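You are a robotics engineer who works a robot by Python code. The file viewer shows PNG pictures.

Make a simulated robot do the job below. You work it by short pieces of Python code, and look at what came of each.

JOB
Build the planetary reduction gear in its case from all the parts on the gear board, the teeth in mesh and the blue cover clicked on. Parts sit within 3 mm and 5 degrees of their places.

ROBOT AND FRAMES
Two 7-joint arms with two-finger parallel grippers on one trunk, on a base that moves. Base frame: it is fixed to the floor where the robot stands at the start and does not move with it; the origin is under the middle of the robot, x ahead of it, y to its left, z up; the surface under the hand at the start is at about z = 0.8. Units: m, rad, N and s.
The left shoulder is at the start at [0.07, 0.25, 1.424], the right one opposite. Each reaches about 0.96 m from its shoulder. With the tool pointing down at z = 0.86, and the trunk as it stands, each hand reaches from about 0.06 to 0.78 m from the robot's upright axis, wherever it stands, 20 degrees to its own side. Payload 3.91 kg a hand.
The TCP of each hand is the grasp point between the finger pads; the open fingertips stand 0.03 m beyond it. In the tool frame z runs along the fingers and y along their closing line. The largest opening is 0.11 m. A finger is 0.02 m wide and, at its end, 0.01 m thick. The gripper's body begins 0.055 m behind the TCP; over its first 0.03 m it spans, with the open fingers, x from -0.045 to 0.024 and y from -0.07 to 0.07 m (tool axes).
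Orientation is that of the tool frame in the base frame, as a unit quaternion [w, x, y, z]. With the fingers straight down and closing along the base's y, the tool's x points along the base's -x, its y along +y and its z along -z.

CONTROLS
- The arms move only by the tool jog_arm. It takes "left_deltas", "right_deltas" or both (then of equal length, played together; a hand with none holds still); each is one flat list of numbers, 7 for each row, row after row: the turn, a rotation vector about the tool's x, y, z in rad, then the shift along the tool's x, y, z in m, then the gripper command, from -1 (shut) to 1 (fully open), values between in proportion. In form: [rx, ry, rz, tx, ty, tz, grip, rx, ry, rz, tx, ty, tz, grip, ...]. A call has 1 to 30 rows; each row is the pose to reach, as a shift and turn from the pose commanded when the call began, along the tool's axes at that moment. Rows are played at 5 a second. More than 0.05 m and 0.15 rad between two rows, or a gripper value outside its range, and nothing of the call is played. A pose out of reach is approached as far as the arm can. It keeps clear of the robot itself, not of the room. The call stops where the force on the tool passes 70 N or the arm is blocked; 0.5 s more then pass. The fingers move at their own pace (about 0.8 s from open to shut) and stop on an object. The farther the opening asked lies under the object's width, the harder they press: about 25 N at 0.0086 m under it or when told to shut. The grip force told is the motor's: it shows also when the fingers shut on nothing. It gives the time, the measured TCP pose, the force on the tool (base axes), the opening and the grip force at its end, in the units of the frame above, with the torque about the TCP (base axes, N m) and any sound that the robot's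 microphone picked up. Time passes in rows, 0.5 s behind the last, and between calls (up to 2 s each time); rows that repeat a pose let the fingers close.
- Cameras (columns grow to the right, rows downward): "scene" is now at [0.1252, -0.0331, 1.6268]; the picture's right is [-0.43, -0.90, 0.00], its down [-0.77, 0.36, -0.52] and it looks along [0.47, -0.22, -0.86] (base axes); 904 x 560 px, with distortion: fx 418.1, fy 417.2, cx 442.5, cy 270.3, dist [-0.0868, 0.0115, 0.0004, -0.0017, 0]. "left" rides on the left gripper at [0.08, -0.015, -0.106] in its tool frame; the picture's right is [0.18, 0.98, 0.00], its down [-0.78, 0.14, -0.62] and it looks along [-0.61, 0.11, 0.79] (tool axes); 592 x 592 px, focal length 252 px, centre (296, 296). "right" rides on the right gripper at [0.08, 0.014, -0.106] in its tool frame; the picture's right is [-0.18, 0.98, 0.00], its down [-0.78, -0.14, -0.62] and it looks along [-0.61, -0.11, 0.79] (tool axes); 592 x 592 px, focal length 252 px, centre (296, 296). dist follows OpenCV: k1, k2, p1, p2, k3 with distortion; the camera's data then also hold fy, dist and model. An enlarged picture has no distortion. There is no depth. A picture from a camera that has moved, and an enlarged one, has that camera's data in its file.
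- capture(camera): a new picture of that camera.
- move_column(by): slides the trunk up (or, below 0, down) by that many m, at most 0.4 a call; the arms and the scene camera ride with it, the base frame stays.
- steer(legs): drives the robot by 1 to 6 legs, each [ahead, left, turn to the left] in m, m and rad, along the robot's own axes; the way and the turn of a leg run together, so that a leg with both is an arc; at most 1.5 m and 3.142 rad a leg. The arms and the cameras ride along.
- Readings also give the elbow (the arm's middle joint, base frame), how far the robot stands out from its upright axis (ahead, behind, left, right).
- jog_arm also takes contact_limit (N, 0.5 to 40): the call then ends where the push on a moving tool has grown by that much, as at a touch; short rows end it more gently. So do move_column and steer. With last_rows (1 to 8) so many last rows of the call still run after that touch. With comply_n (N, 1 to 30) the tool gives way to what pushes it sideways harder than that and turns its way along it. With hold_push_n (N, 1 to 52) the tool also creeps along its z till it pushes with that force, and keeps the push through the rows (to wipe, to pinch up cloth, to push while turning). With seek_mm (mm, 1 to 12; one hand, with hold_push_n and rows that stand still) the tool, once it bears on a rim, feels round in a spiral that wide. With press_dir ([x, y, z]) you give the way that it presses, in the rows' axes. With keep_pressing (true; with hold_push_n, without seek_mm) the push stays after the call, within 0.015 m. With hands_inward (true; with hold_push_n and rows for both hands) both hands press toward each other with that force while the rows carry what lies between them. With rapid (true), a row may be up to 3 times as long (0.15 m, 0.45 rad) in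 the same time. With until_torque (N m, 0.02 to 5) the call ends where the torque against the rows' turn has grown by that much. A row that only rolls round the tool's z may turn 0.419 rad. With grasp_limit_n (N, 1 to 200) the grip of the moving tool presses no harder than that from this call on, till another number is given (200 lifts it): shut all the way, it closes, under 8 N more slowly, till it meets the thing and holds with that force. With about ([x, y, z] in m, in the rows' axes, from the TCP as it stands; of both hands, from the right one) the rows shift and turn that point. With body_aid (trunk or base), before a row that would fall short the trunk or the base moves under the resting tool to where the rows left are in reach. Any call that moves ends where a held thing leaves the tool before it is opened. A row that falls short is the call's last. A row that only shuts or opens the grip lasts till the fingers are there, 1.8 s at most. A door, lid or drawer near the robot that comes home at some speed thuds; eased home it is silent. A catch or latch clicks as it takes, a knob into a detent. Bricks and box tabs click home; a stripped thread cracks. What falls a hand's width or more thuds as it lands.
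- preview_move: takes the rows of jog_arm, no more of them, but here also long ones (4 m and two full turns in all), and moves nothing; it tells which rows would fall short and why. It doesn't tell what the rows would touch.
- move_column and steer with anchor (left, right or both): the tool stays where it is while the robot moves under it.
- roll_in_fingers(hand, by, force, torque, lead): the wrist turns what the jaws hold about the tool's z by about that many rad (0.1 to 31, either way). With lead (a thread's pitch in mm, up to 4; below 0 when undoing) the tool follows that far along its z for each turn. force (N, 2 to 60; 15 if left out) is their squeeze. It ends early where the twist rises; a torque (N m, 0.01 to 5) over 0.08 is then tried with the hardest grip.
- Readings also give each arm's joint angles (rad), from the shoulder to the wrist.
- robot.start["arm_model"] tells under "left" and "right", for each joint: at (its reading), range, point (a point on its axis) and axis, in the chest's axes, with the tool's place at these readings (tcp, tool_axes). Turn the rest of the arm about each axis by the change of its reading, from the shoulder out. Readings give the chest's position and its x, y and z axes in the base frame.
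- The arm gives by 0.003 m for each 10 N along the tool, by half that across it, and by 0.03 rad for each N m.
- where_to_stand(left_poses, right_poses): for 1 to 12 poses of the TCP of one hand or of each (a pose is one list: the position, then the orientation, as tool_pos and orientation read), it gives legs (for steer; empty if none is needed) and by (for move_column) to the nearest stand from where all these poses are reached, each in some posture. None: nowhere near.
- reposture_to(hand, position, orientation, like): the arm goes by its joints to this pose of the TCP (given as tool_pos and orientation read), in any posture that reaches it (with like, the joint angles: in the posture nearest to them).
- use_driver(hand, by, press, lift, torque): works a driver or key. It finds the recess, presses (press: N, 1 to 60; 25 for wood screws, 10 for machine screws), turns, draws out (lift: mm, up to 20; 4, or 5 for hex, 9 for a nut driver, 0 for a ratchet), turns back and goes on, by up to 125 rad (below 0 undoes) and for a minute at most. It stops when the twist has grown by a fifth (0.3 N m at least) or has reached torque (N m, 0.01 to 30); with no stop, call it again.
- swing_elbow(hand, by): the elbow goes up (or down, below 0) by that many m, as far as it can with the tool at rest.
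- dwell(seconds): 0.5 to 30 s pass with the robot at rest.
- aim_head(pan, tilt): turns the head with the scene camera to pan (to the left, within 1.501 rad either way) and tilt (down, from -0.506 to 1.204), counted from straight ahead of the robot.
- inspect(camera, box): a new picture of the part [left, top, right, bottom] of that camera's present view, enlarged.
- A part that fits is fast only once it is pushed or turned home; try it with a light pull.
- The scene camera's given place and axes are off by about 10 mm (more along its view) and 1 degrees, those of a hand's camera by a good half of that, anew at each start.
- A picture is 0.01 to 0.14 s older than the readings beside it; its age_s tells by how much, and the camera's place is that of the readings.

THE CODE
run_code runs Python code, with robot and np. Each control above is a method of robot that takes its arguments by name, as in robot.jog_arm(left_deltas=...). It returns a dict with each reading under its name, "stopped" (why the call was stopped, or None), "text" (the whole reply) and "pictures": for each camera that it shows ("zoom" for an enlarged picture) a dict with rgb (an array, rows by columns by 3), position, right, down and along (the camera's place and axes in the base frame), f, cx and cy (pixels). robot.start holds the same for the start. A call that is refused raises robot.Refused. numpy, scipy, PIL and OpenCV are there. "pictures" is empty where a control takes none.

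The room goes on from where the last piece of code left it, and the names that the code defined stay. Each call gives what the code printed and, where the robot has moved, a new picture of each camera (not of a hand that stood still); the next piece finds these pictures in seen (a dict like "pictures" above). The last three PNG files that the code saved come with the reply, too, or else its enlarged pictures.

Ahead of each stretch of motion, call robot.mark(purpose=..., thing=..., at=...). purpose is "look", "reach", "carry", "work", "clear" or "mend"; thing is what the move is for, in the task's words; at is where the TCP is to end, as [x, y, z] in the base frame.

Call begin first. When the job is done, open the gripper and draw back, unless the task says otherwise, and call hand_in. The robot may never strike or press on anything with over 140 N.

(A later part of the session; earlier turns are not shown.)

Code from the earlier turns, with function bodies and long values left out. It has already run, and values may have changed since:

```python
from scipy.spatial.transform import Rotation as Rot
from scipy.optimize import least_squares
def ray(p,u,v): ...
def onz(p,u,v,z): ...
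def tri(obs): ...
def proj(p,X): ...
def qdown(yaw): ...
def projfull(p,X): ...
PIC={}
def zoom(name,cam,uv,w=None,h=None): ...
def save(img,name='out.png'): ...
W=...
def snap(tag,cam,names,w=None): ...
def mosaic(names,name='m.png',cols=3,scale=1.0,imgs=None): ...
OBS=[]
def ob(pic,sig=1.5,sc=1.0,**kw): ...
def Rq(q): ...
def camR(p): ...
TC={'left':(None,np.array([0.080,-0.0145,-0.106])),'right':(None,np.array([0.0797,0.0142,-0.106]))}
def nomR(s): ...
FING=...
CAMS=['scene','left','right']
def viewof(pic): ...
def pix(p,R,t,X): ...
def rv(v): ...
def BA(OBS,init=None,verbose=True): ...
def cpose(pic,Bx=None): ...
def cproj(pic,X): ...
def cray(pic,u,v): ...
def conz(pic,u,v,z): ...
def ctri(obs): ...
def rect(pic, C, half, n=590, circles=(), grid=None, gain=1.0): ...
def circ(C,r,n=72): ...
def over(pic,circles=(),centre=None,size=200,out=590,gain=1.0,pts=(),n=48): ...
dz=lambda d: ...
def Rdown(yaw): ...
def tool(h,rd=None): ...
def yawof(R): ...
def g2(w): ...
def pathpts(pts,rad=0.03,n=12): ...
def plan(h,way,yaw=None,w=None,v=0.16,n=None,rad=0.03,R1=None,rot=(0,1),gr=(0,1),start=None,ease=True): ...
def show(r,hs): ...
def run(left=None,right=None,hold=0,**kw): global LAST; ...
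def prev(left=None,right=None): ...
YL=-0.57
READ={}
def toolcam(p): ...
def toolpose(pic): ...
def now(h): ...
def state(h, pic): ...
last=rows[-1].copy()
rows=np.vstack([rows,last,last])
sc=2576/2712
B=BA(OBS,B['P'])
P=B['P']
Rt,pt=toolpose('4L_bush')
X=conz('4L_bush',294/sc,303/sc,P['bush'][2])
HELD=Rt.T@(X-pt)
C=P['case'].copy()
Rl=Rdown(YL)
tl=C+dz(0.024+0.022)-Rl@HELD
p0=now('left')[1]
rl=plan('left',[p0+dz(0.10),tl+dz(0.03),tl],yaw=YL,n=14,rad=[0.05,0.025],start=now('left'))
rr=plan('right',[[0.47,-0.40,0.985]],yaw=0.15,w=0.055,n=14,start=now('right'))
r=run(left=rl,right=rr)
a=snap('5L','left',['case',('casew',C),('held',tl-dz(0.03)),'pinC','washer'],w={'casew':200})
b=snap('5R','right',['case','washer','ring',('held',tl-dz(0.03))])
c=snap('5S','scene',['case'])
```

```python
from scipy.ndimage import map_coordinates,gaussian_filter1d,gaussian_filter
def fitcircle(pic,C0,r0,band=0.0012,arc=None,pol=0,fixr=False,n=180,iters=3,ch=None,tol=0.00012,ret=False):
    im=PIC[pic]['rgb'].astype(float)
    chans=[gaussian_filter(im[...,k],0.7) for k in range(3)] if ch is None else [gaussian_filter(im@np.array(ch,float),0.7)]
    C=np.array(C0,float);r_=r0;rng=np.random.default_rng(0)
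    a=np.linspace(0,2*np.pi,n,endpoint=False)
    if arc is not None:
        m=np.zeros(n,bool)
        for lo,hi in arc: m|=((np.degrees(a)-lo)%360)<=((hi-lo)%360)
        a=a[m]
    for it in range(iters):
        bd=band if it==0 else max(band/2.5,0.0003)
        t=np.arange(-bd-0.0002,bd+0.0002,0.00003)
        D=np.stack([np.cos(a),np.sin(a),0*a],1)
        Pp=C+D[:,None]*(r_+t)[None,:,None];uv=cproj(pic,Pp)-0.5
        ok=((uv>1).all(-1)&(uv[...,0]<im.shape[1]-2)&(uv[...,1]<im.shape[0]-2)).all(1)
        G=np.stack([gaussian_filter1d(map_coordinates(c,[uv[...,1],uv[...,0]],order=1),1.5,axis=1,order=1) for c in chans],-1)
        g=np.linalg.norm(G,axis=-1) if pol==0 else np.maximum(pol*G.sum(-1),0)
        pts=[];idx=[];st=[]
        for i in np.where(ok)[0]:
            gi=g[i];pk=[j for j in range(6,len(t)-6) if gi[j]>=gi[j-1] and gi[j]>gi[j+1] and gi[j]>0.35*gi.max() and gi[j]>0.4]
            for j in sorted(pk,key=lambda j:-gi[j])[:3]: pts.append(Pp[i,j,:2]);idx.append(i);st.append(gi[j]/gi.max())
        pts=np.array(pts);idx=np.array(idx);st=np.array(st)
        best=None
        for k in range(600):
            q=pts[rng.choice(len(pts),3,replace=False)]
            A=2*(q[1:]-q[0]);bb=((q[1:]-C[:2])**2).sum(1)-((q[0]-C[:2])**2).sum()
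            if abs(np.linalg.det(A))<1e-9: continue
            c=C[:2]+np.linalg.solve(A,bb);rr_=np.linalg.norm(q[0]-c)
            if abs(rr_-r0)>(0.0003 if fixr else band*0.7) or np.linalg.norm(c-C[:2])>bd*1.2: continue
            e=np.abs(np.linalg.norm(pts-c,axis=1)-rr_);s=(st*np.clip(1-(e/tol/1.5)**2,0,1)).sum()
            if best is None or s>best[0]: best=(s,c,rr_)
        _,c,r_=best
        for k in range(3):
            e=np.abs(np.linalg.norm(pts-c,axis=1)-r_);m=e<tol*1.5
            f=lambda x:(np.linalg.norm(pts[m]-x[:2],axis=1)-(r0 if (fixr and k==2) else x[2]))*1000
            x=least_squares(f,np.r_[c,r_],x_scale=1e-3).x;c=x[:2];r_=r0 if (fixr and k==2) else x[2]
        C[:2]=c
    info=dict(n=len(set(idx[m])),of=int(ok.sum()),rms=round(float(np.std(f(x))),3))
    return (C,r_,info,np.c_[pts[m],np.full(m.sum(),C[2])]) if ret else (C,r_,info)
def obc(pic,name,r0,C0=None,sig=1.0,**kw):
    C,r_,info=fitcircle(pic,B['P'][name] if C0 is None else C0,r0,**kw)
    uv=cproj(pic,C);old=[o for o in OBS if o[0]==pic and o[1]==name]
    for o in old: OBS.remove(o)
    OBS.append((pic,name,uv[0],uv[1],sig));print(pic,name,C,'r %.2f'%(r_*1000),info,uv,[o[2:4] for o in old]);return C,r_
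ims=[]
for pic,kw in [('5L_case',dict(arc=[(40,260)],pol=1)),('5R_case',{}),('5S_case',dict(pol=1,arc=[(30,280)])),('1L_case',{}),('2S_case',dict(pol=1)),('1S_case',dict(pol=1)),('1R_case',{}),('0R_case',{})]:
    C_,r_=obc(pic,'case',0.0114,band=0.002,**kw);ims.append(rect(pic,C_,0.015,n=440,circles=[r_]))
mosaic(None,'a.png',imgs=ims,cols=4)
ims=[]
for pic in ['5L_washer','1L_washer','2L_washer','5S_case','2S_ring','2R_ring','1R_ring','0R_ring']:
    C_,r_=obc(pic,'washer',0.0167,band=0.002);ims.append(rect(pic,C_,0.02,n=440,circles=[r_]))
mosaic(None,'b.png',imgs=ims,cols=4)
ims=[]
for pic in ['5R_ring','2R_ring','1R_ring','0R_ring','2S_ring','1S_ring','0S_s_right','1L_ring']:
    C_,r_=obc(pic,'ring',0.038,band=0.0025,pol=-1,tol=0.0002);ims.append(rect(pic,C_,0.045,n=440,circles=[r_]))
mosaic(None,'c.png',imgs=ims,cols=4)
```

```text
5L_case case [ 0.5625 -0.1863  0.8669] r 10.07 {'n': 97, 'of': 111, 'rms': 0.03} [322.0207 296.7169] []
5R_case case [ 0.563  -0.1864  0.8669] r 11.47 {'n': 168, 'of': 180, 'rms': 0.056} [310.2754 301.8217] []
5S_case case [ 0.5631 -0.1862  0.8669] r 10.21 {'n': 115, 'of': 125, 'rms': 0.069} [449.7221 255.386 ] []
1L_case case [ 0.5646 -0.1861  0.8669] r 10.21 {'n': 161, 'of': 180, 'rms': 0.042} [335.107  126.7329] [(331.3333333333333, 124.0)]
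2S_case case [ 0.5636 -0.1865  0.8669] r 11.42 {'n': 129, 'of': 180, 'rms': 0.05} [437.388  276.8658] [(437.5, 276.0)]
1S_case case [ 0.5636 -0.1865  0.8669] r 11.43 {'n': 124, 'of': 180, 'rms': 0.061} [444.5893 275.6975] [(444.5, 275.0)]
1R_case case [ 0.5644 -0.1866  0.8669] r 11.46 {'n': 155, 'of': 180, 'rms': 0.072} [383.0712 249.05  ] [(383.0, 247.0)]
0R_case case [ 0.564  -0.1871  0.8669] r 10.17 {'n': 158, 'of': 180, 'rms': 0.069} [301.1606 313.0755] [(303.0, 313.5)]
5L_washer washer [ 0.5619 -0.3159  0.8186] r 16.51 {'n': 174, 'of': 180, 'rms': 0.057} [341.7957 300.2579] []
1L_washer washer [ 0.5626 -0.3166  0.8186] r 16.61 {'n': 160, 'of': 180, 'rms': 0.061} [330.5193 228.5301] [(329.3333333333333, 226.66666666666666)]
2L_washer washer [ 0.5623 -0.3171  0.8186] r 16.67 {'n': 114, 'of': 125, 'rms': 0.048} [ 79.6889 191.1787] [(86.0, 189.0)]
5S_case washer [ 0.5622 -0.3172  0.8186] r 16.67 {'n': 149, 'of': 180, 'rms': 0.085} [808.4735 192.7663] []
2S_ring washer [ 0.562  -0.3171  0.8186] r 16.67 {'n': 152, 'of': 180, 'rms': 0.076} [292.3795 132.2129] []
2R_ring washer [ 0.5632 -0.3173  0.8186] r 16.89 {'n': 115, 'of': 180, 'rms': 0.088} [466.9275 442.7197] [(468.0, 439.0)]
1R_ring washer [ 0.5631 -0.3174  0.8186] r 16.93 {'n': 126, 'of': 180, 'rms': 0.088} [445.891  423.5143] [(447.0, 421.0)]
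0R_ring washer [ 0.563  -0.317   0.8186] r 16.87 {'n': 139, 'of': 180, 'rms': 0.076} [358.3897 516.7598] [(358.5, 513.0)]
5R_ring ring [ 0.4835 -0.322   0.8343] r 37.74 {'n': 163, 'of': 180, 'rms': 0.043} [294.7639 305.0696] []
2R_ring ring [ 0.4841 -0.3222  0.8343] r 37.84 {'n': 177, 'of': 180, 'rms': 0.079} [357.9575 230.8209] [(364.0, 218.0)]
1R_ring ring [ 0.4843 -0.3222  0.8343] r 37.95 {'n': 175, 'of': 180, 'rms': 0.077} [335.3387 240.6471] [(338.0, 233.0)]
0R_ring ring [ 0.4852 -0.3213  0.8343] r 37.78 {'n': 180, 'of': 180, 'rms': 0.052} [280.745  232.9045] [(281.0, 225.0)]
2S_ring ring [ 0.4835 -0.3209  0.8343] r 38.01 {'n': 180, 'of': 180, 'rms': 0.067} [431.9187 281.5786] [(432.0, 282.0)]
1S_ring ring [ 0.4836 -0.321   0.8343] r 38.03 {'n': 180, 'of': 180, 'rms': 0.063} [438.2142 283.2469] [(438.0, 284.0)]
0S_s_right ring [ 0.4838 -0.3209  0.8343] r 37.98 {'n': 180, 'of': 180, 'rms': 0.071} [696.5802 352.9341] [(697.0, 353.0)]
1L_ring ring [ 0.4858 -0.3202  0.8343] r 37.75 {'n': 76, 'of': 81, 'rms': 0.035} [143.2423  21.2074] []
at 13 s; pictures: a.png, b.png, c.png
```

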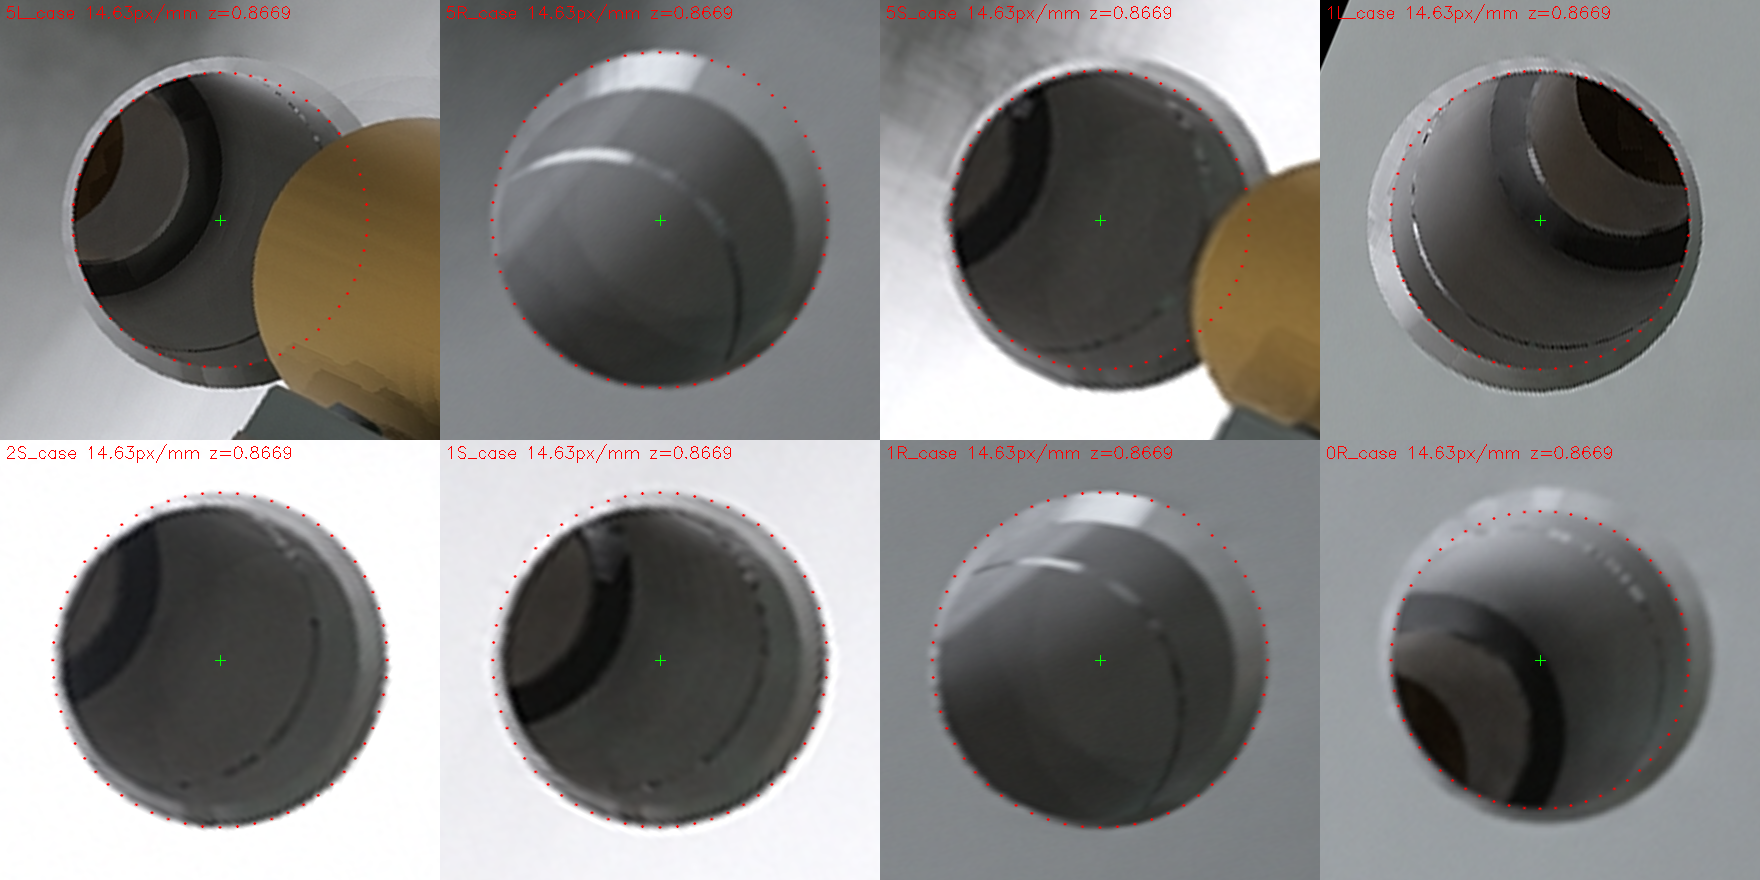

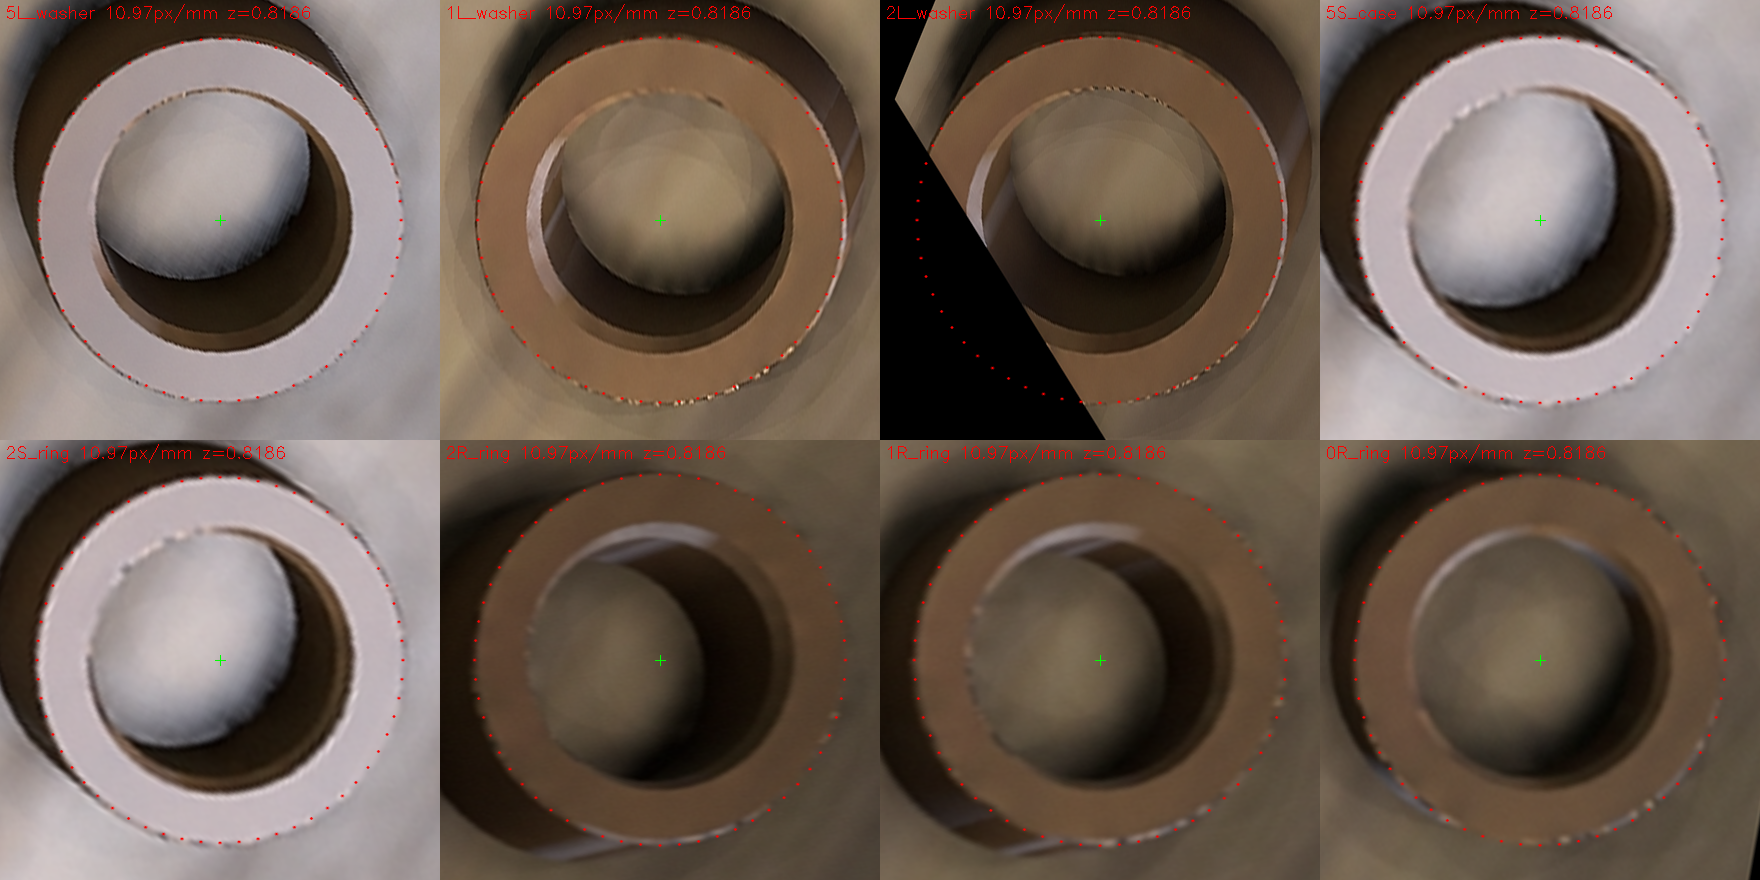

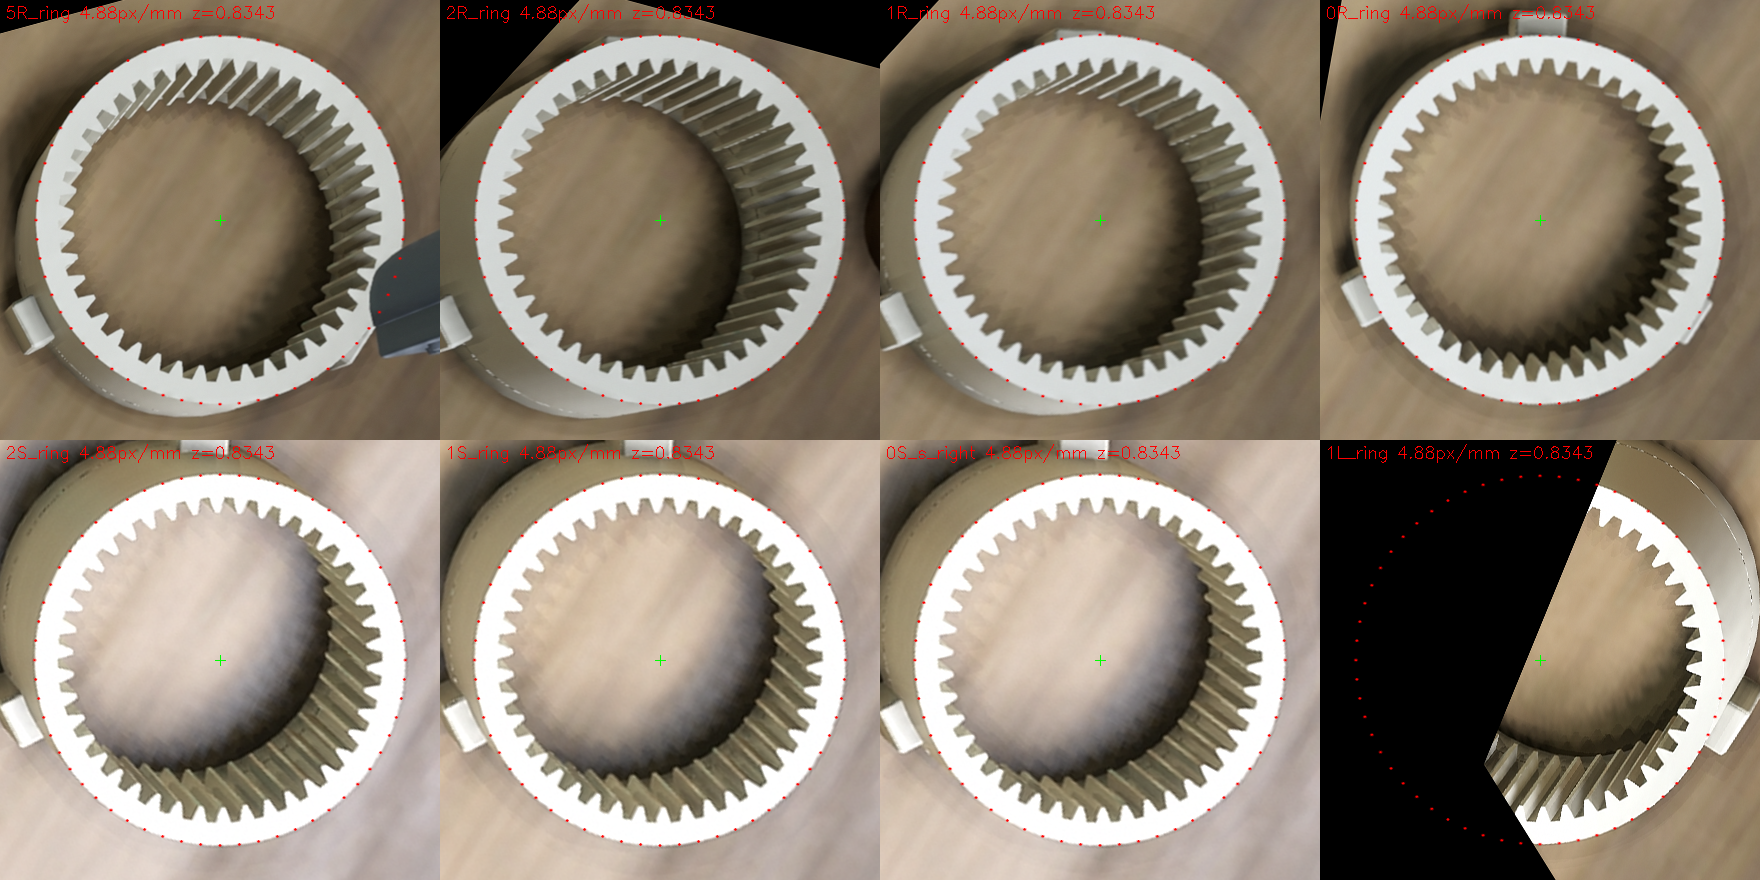

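```python
OFFS={}
for o in list(OBS):
    if o[1]=='case' and o[0] in('5L_case','5S_case','1L_case','0R_case'): OFFS[(o[0],o[1])]=dz(-0.00125)
def BA(OBS,init=None,verbose=True,fixc=False):
    pts=sorted({o[1] for o in OBS});views=sorted({viewof(o[0]) for o in OBS})
    x0=[np.concatenate([B['c'][c] for c in CAMS]),np.concatenate([B['v'].get(v,np.zeros(6)) for v in views]),B['b'],B['fg']]
    x0.append(np.concatenate([tri([(PIC[o[0]],o[2],o[3]) for o in OBS if o[1]==n])[0] if (init is None or n not in init) else init[n] for n in pts]))
    sizes=np.cumsum([len(a) for a in x0])[:-1];x0=np.concatenate(x0)
    R0=np.array([camR(PIC[o[0]]) for o in OBS]);T0=np.array([PIC[o[0]]['position'] for o in OBS])
    ci=np.array([CAMS.index(PIC[o[0]]['cam']) for o in OBS]);vi=np.array([views.index(viewof(o[0])) for o in OBS]);pi=np.array([pts.index(o[1]) for o in OBS])
    z0=np.array([o[0][:2] in('0L','0R','0S') for o in OBS]);K=np.array([[PIC[o[0]][k] for k in('f','cx','cy')] for o in OBS]);UV=np.array([o[2:4] for o in OBS]);SG=np.array([o[4] for o in OBS])
    OF=np.array([OFFS.get(o[:2],np.zeros(3)) for o in OBS])
    def unpack(x):
        c,v,b,fg,P=np.split(x,sizes);return c.reshape(3,6),v.reshape(-1,6),b,fg,P.reshape(-1,3)
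    def res(x,detail=False):
        c,v,b,fg,P=unpack(x);Rc=rv(c[:,:3]);Rv=rv(v[:,:3])
        R=Rv[vi]@R0@Rc[ci];t=T0+v[vi,3:]+np.einsum('nij,nj->ni',R0,c[ci,3:])
        Rb=rv([0,0,b[2]]);R[z0]=Rb@R[z0];t[z0]=t[z0]@Rb.T+np.array([b[0],b[1],0])
        q=np.einsum('nji,nj->ni',R,P[pi]+OF-t);e=(K[:,1:]+K[:,:1]*q[:,:2]/q[:,2:]-UV)/SG[:,None]
        out=list(e)
        for pic,sx,sy,u,w in FING:
            p=PIC[pic];i=CAMS.index(p['cam']);Rn,tn=TC[p['cam']]
            out.append((pix(p,Rn@Rc[i],tn+Rn@c[i,3:],[sx*fg[0],sy*fg[2],fg[1]])-[u,w])/3)
        if detail: return out
        out+= [(c[0]/[.015,.015,.015,.01,.01,.015]),(c[1:]/[.009,.009,.009,.005,.005,.007]).ravel(),(v/[.0015,.0015,.0015,.0006,.0006,.0006]).ravel(),b/[.003,.003,.003],(fg-[0.0097,0.03,0.055])/[.001,.0007,.0004]]
        for a,bb in (('pl1','pl2'),('pl1','pl3'),('pinA','pinB'),('pinA','pinC'),('fl','nl'),('fl','fr')):
            if a in pts and bb in pts: out.append([(P[pts.index(a),2]-P[pts.index(bb),2])/0.0002])
        return np.concatenate(out)
    s=least_squares(res,x0,x_scale=0.001,loss='soft_l1',f_scale=2)
    c,v,b,fg,P=unpack(s.x);cov=np.linalg.inv(s.jac.T@s.jac);sd=unpack(np.sqrt(np.diag(cov)))
    if verbose:
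        print('cost',s.cost,len(s.fun));print('cam',c,'\nsd',sd[0],'\nbase',b,'fing',fg)
        for n,X,e in zip(pts,P,sd[4]): print(n,X,(e*1000).round(1))
    for o,e in zip(OBS+FING,res(s.x,True)):
        if np.abs(e).max()>2.2: print('  big',o[:2],e)
    return dict(c=dict(zip(CAMS,c)),v=dict(zip(views,v)),b=b,fg=fg,P=dict(zip(pts,P)))
snap('5L','left',['ring','cover','pl2','pl1','pl3'],w={'ring':130})
obc('5L_ring','ring',0.038,band=0.0025,pol=-1,tol=0.0002,sig=1.5)
ims=[]
for pic,n in [('5L_pl2','pl2'),('5L_pl1','pl1'),('3L_pl2','pl2'),('3L_pl3','pl3'),('4L_pl2','pl2'),('4L_pl3','pl3'),('2L_pl2','pl2'),('2L_pl1','pl1')]:
    C_,r_=obc(pic,n,0.0043,band=0.0015);ims.append(rect(pic,C_,0.014,n=300,circles=[r_]))
for pic in ['5L_cover','3L_cover','4L_cover','2S_cover']:
    C_,r_=obc(pic,'cover',0.013,band=0.0015,sig=1.5);ims.append(rect(pic,C_,0.015,n=300,circles=[r_]))
mosaic(None,'a.png',imgs=ims,cols=6)
ob('5L_pinC',pinC=(293,288),pinA=(540,232),pinB=(428,391));ob('5S_case',pinA=(76,79),pinC=(180,45))
B=BA(OBS,B['P']);P=B['P']
for k,v in B['v'].items(): print(k,(v*1000).round(1))
```

```text
5L_ring ring [ 0.4849 -0.3191  0.8343] r 37.33 {'n': 180, 'of': 180, 'rms': 0.049} [360.776  317.0598] []
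5L_pl2 pl2 [ 0.6824 -0.0513  0.823 ] r 4.21 {'n': 179, 'of': 180, 'rms': 0.05} [285.5851 295.5156] []
5L_pl1 pl1 [ 0.7477 -0.066   0.823 ] r 4.24 {'n': 170, 'of': 180, 'rms': 0.073} [292.3328 290.8433] []
3L_pl2 pl2 [ 0.6843 -0.0501  0.823 ] r 4.34 {'n': 180, 'of': 180, 'rms': 0.045} [345.6403 320.1343] [(345.0, 319.5)]
3L_pl3 pl3 [0.6446 0.0469 0.823 ] r 4.29 {'n': 180, 'of': 180, 'rms': 0.08} [328.7637 360.8806] [(328.5, 360.0)]
4L_pl2 pl2 [ 0.6845 -0.0503  0.823 ] r 4.36 {'n': 180, 'of': 180, 'rms': 0.04} [345.3642 318.7658] [(344.6149068322982, 317.944099378882)]
4L_pl3 pl3 [0.6445 0.047  0.823 ] r 4.32 {'n': 180, 'of': 180, 'rms': 0.081} [323.6781 367.9416] [(323.9099378881988, 366.8990683229814)]
2L_pl2 pl2 [ 0.6847 -0.0504  0.823 ] r 4.25 {'n': 176, 'of': 180, 'rms': 0.043} [294.2845 289.5511] [(294.5, 288.0)]
2L_pl1 pl1 [ 0.7503 -0.0653  0.823 ] r 4.25 {'n': 167, 'of': 180, 'rms': 0.035} [305.5857 257.6363] [(306.0, 256.0)]
5L_cover cover [ 0.6025 -0.0124  0.8342] r 12.85 {'n': 91, 'of': 180, 'rms': 0.062} [289.0767 318.6834] []
3L_cover cover [ 0.6032 -0.0132  0.8342] r 12.71 {'n': 176, 'of': 180, 'rms': 0.068} [378.3119 387.0794] [(377.0, 375.0)]
4L_cover cover [ 0.6029 -0.0134  0.8342] r 12.71 {'n': 144, 'of': 146, 'rms': 0.074} [389.1116 397.6609] [(387.42857142857144, 392.3633540372671)]
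2S_cover cover [ 0.6024 -0.0133  0.8342] r 12.83 {'n': 150, 'of': 180, 'rms': 0.082} [462.9413 245.9254] []
cost 45.83867357903487 370
cam [[-0.0072 -0.0084  0.0052  0.0066  0.0037  0.005 ]
 [-0.002  -0.0038 -0.0029 -0.0025 -0.0005 -0.007 ]
 [ 0.0001 -0.0027 -0.0023  0.0009 -0.0019  0.0029]] 
sd [[0.0025 0.0025 0.0016 0.002  0.002  0.0015]
 [0.002  0.0018 0.0014 0.0004 0.0006 0.0013]
 [0.0027 0.0018 0.0014 0.0004 0.0006 0.0012]] 
base [-0.0001 -0.0002 -0.0002] fing [0.0096 0.03   0.0551]
bush [ 0.701  -0.0007  0.8342] [0.7 0.4 1.4]
case [ 0.5641 -0.1869  0.8663] [0.6 0.4 1.3]
cover [ 0.6029 -0.0131  0.8344] [0.7 0.4 1.4]
fl [ 0.8241 -0.0347  0.8086] [0.9 0.6 1.5]
fr [ 0.5296 -0.4872  0.8086] [1.3 1.4 1.5]
nl [0.5988 0.1127 0.8085] [0.8 0.5 1.5]
pinA [ 0.6679 -0.1053  0.8784] [0.7 0.4 1.3]
pinB [ 0.6973 -0.1246  0.8784] [0.7 0.4 1.3]
pinC [ 0.666  -0.1404  0.8785] [0.7 0.4 1.3]
pl1 [ 0.7507 -0.0655  0.8221] [0.8 0.5 1.4]
pl2 [ 0.6847 -0.0506  0.822 ] [0.7 0.4 1.4]
pl3 [0.6445 0.0471 0.8221] [0.7 0.4 1.4]
ring [ 0.485 -0.322  0.832] [0.7 0.5 1.4]
sun [0.6036 0.0832 0.8564] [0.8 0.5 1.5]
washer [ 0.5628 -0.3176  0.8181] [0.7 0.5 1.4]
  big ('5L_cover', 'cover') [-4.1581  0.5171]
0L [-0.7 -0.1  0.2  0.1 -0.3 -0.1]
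0R [ 0.7 -0.6  0.2  0.   0.2  0.3]
0S [ 0.3 -0.4  0.  -0.1  0.   0.3]
1L [ 1.9  0.7  0.7 -0.2  0.5  0.5]
1R [ 0.2  0.7  0.3 -0.1  0.2 -0.2]
1S [ 0.2 -0.1 -0.1  0.1 -0.  -0. ]
2L [ 0.3 -0.5  1.6  0.4 -0.6 -0.3]
2R [-0.2  0.5  0.3 -0.2 -0.1 -0.2]
2S [-0.   0.1 -0.3  0.  -0.  -0.2]
3L [ 0.1  0.5 -1.1 -0.9 -0.2  0.4]
4L [ 0.3 -0.  -0.6  0.2  0.1 -1.4]
4S [-0.  -0.  -0.3  0.1  0.   0. ]
5L [-2.1 -0.7 -1.   0.2  0.4  0.6]
5R [-0.5 -0.5 -0.9  0.4 -0.3 -0. ]
5S [-0.3  0.5  0.7 -0.  -0.  -0.1]
at 13 s; pictures: a.png
```

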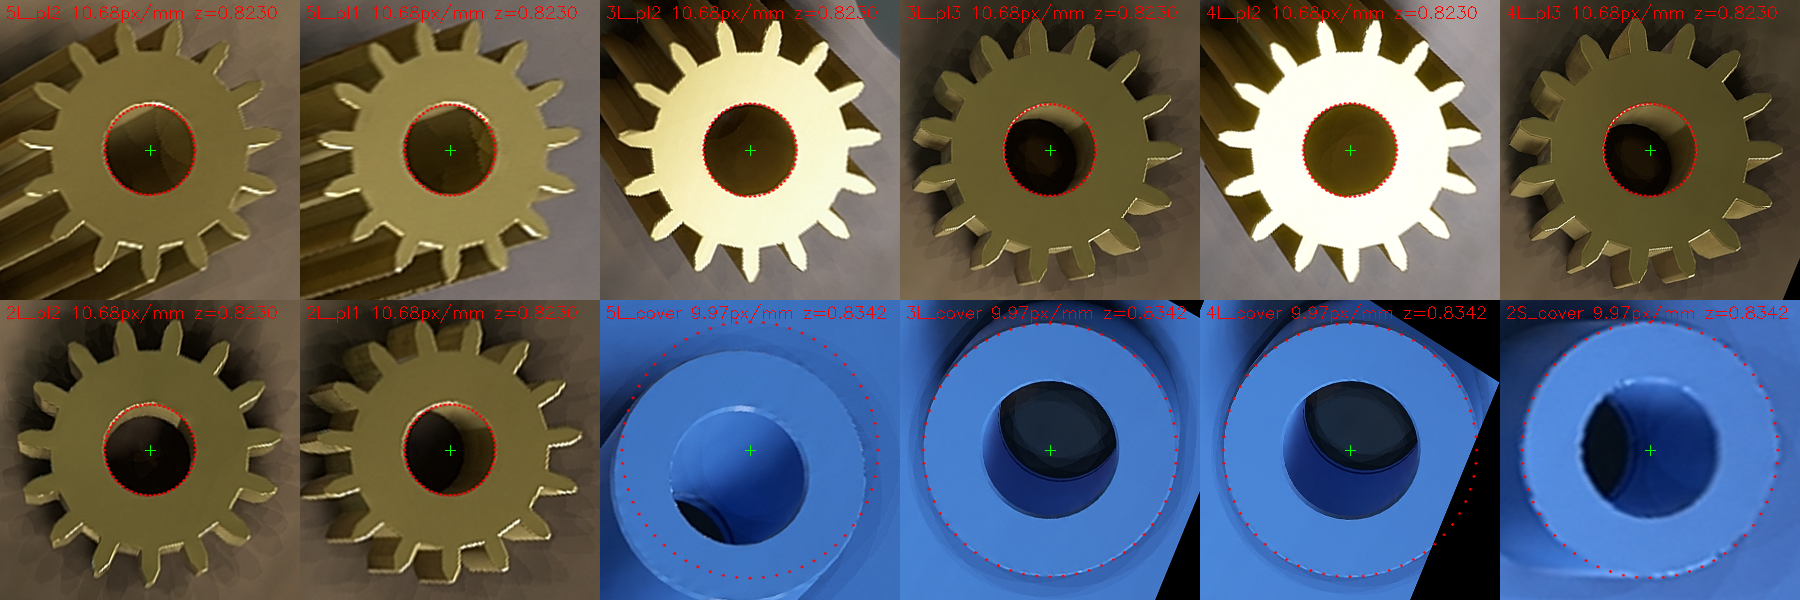

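```python
obc('5L_cover','cover',0.0128,C0=conz('5L_cover',*cproj('5L_cover',P['cover']),P['cover'][2]),band=0.0008,sig=1.5)
B=BA(OBS,B['P']);P=B['P']
Rt,pt=toolpose('4L_bush');Cb,rb_,info=fitcircle('4L_bush',[0.7003,-0.002,P['bush'][2]],0.0087,band=0.0008)
HELD=Rt.T@(Cb-pt);print('held',HELD,rb_,info)
Rt,pt=toolpose('5L_held');top=pt+Rt@HELD
Cb,rb_,info=fitcircle('5L_held',top,0.0087,band=0.0008);print('now',top,Cb,rb_,info,'tool',pt,np.degrees(Rt[:2,2]))
bot=Cb+Rt[:,2]*0.0228
cs=[(Cb,0.0087),(bot,0.00995),(P['case'],0.01145)]
mosaic(None,'a.png',imgs=[over('5L_held',cs,bot,420),over('5R_case',cs,bot,300),over('5S_case',cs,bot,160)])
print('offset bush bottom -> bore',P['case']-bot)
```

```text
5L_cover cover [ 0.6031 -0.0124  0.8344] r 12.85 {'n': 95, 'of': 180, 'rms': 0.069} [288.9533 318.8798] [(np.float64(289.07668348206107), np.float64(318.6833923225861))]
cost 45.628757973339276 370
cam [[-0.0072 -0.0085  0.0052  0.0067  0.0037  0.005 ]
 [-0.002  -0.0037 -0.0029 -0.0025 -0.0005 -0.007 ]
 [ 0.0001 -0.0027 -0.0023  0.0009 -0.0019  0.0029]] 
sd [[0.0025 0.0025 0.0016 0.002  0.002  0.0015]
 [0.002  0.0018 0.0014 0.0004 0.0006 0.0013]
 [0.0027 0.0018 0.0014 0.0004 0.0006 0.0012]] 
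base [-0.0001 -0.0002 -0.0002] fing [0.0096 0.03   0.0551]
bush [ 0.701  -0.0007  0.8342] [0.7 0.4 1.4]
case [ 0.5641 -0.1869  0.8663] [0.6 0.4 1.3]
cover [ 0.6029 -0.0131  0.8345] [0.7 0.4 1.4]
fl [ 0.8241 -0.0347  0.8086] [0.9 0.6 1.5]
fr [ 0.5296 -0.4872  0.8086] [1.3 1.4 1.5]
nl [0.5988 0.1127 0.8086] [0.8 0.5 1.5]
pinA [ 0.6679 -0.1053  0.8784] [0.7 0.4 1.3]
pinB [ 0.6973 -0.1246  0.8784] [0.7 0.4 1.3]
pinC [ 0.666  -0.1404  0.8785] [0.7 0.4 1.3]
pl1 [ 0.7507 -0.0655  0.8221] [0.8 0.5 1.4]
pl2 [ 0.6847 -0.0506  0.822 ] [0.7 0.4 1.4]
pl3 [0.6445 0.0471 0.8221] [0.7 0.4 1.4]
ring [ 0.485 -0.322  0.832] [0.7 0.5 1.4]
sun [0.6036 0.0832 0.8564] [0.8 0.5 1.5]
washer [ 0.5628 -0.3176  0.8181] [0.7 0.5 1.4]
  big ('5L_cover', 'cover') [-4.0942  0.4555]
held [-0.0011  0.0002  0.0192] 0.008499660707759867 {'n': 166, 'of': 180, 'rms': 0.039}
now [ 0.5645 -0.1858  0.9133] [ 0.5645 -0.1858  0.9133] 0.00849765503061002 {'n': 179, 'of': 180, 'rms': 0.029} tool [ 0.5635 -0.1852  0.9325] [-0.0104 -0.5721]
offset bush bottom -> bore [-0.0004 -0.0009 -0.0243]
at 13 s; pictures: a.png
```

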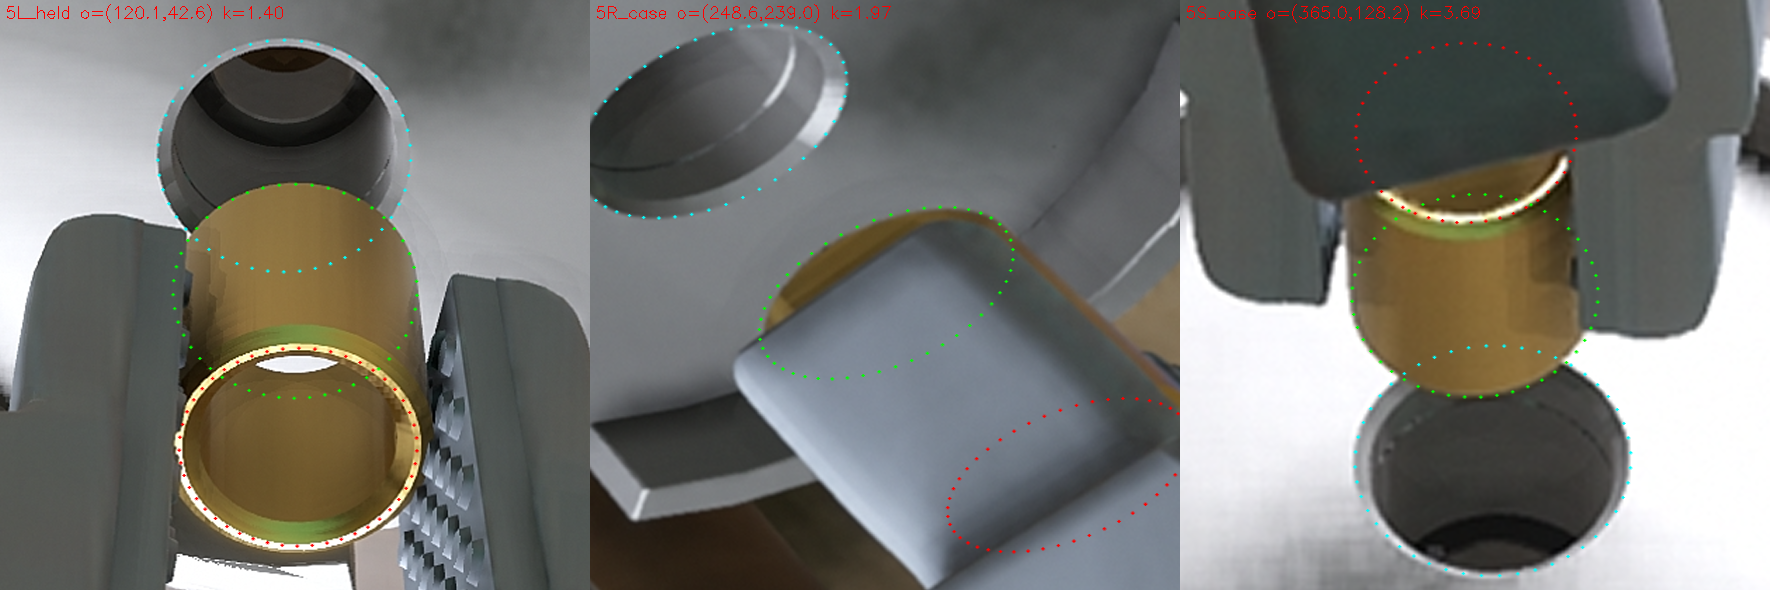

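```python
OBS[:]=[o for o in OBS if o[:2]!=('5L_cover','cover')]
def partial(R0,R1,k): return R0@rv(k*Rot.from_matrix(R0.T@R1).as_rotvec())
def descend(h,st,target,R1,zfree,step=0.003,nfree=3,w=None):
    # lateral and turn are finished in the free part, then straight down in short rows
    R0,p0=st;t=np.array(target,float);mid=np.r_[t[:2],zfree]
    rows=list(plan(h,[mid],R1=R1,n=nfree,start=st,ease=False,w=w))
    k=int(np.ceil((zfree-t[2])/step))
    for z in np.linspace(zfree,t[2],k+1)[1:]:
        q=rows[-1].copy();q[3:6]=R0.T@(np.r_[t[:2],z]-p0);rows.append(q)
    return np.array(rows)
st=state('left','5L_held');R1=partial(st[0],Rdown(yawof(st[0])),0.6)
tip=HELD+[0,0,0.024]
t=P['case']-Rdown(YL)@tip;t[2]=P['case'][2]+0.0315
rows=descend('left',st,t,R1,zfree=0.913,nfree=4)
robot.mark(purpose='carry',thing='bronze bush into the case',at=[float(x) for x in t])
r=run(left=rows,contact_limit=10);READ['6']=r
a=snap('6L','left',['case'])+snap('6R','right',['case']);mosaic(a,'a.png')
```

```text
t 15.7 stopped: None
  left [ 0.5622 -0.1873  0.8981] yaw -0.5695 tilt [0. 0.] F [1.0, 0.3, 0.8] M [0.01, -0.04, 0.0] w 0.0187 gf 24.8
  > left joints allow a turn about the tool's z of: [4.189, -2.443]
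at 16 s; pictures: scene, left, a.png
```

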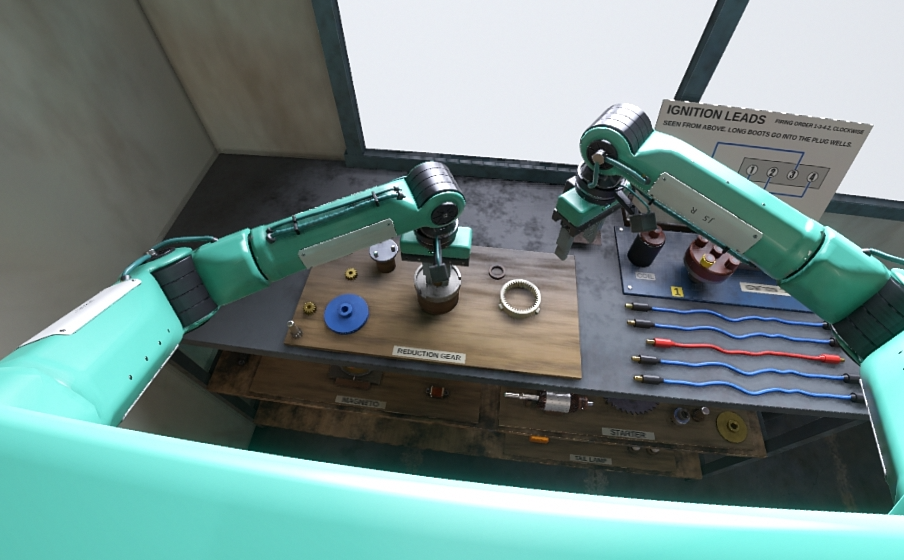

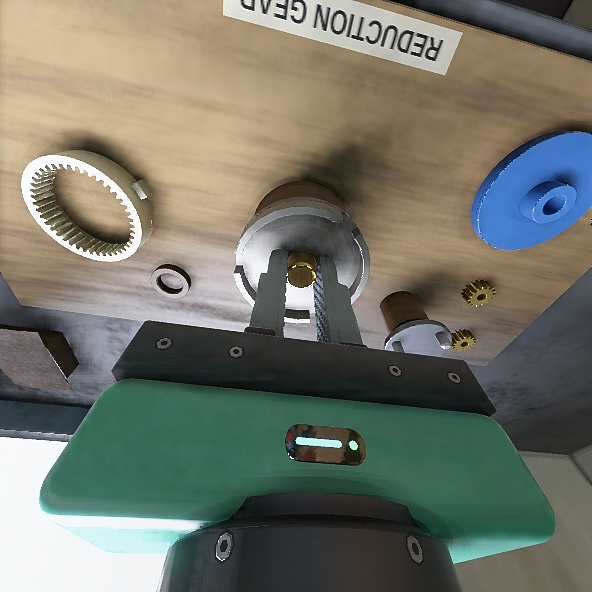

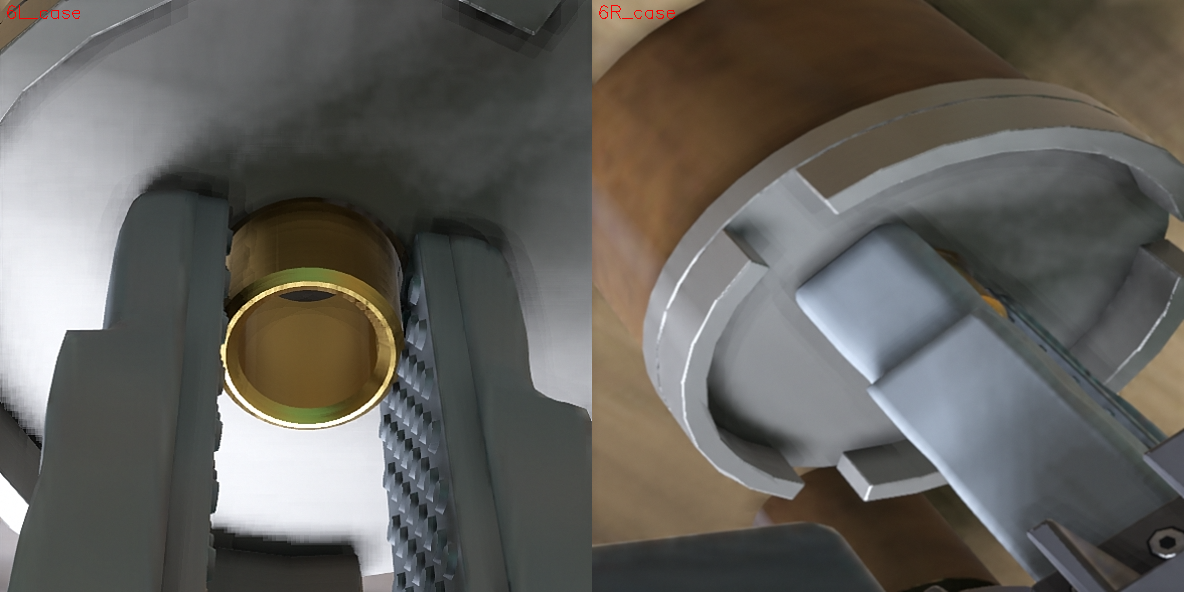

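```python
def rel(h,steps,st=None):
    # steps: (dx,dy,dz in base axes, opening)
    R0=(st or now(h))[0]
    return np.array([np.r_[0,0,0,R0.T@np.array(s[:3],float),g2(s[3])] for s in steps])
robot.mark(purpose='clear',thing='bronze bush',at=[0.563,-0.187,0.916])
r=run(left=rel('left',[(0,0,0,0.028),(0,0,0,0.028),(0,0,0.006,0.028),(0,0,0.018,0.028)]));READ['7']=r
a=snap('7L','left',['case'])+snap('7R','right',['case']);mosaic(a,'a.png')
```

```text
t 17.2 stopped: None
  left [ 0.5629 -0.1863  0.9157] yaw -0.5739 tilt [-0.03 -0.11] F [-0.4, -0.1, 0.1] M [0.01, 0.01, 0.02] w 0.0275 gf 0.1
  > left joints allow a turn about the tool's z of: [4.189, -2.269]
at 17 s; pictures: scene, left, a.png
```

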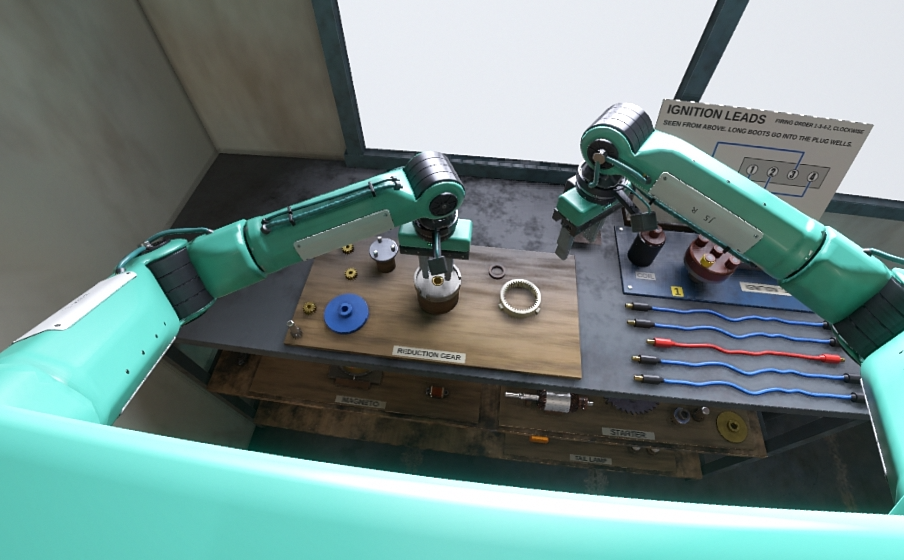

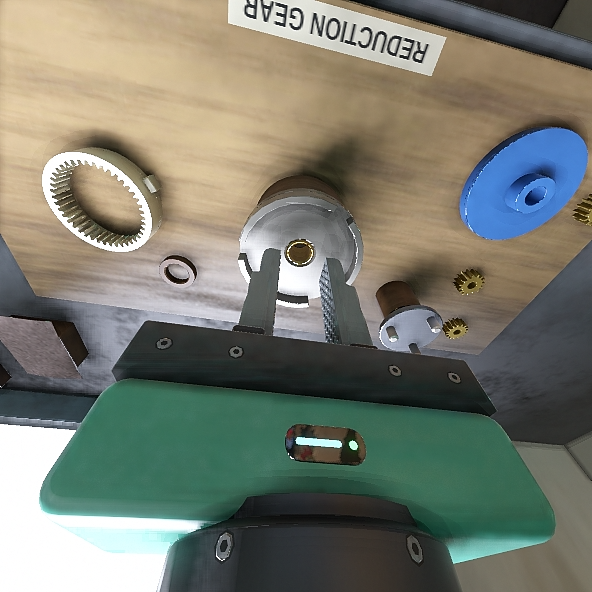

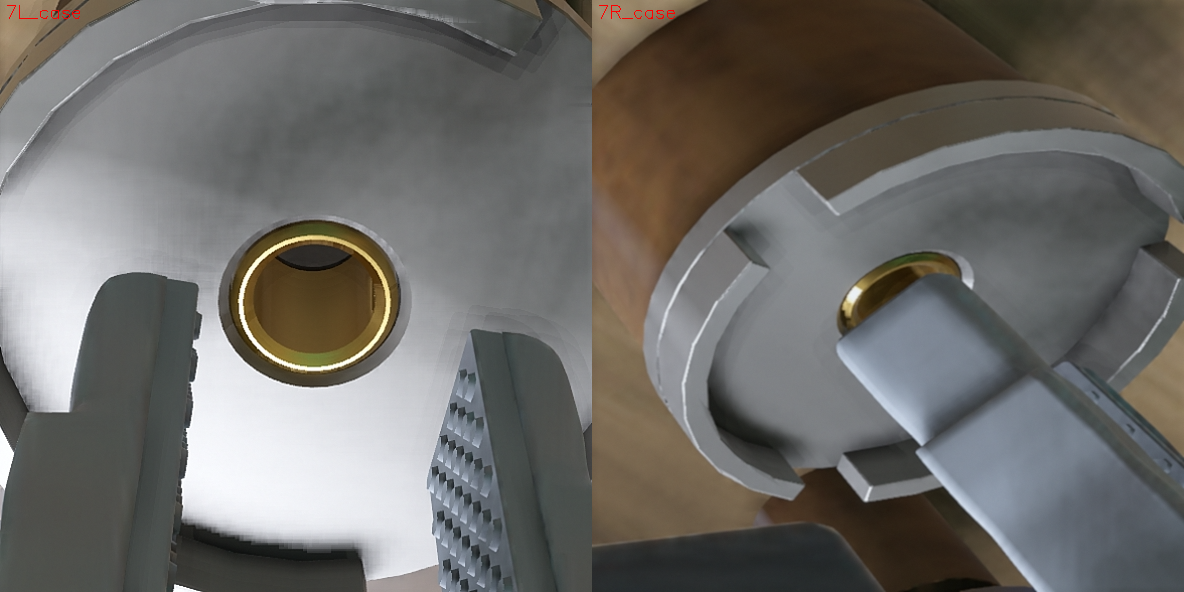

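```python
W.update({k:v.copy() for k,v in B['P'].items()});car=(P['pinA']+P['pinB']+P['pinC'])/3;W['car']=car-dz(0.018)
a=snap('7L','left',['ring',('lug',P['ring']+[0.004,0.04,-0.014]),'car','cover',('covedge',P['cover']+[0,-0.04,-0.018]),'washer'],w={'ring':135,'cover':150})
b=snap('7R','right',['car',('cov',P['cover']+[0,-0.02,-0.018]),('lug',P['ring']+[-0.036,-0.017,-0.014])])
mosaic(a+b,'a.png')
```

```text
at 17 s; pictures: a.png
```

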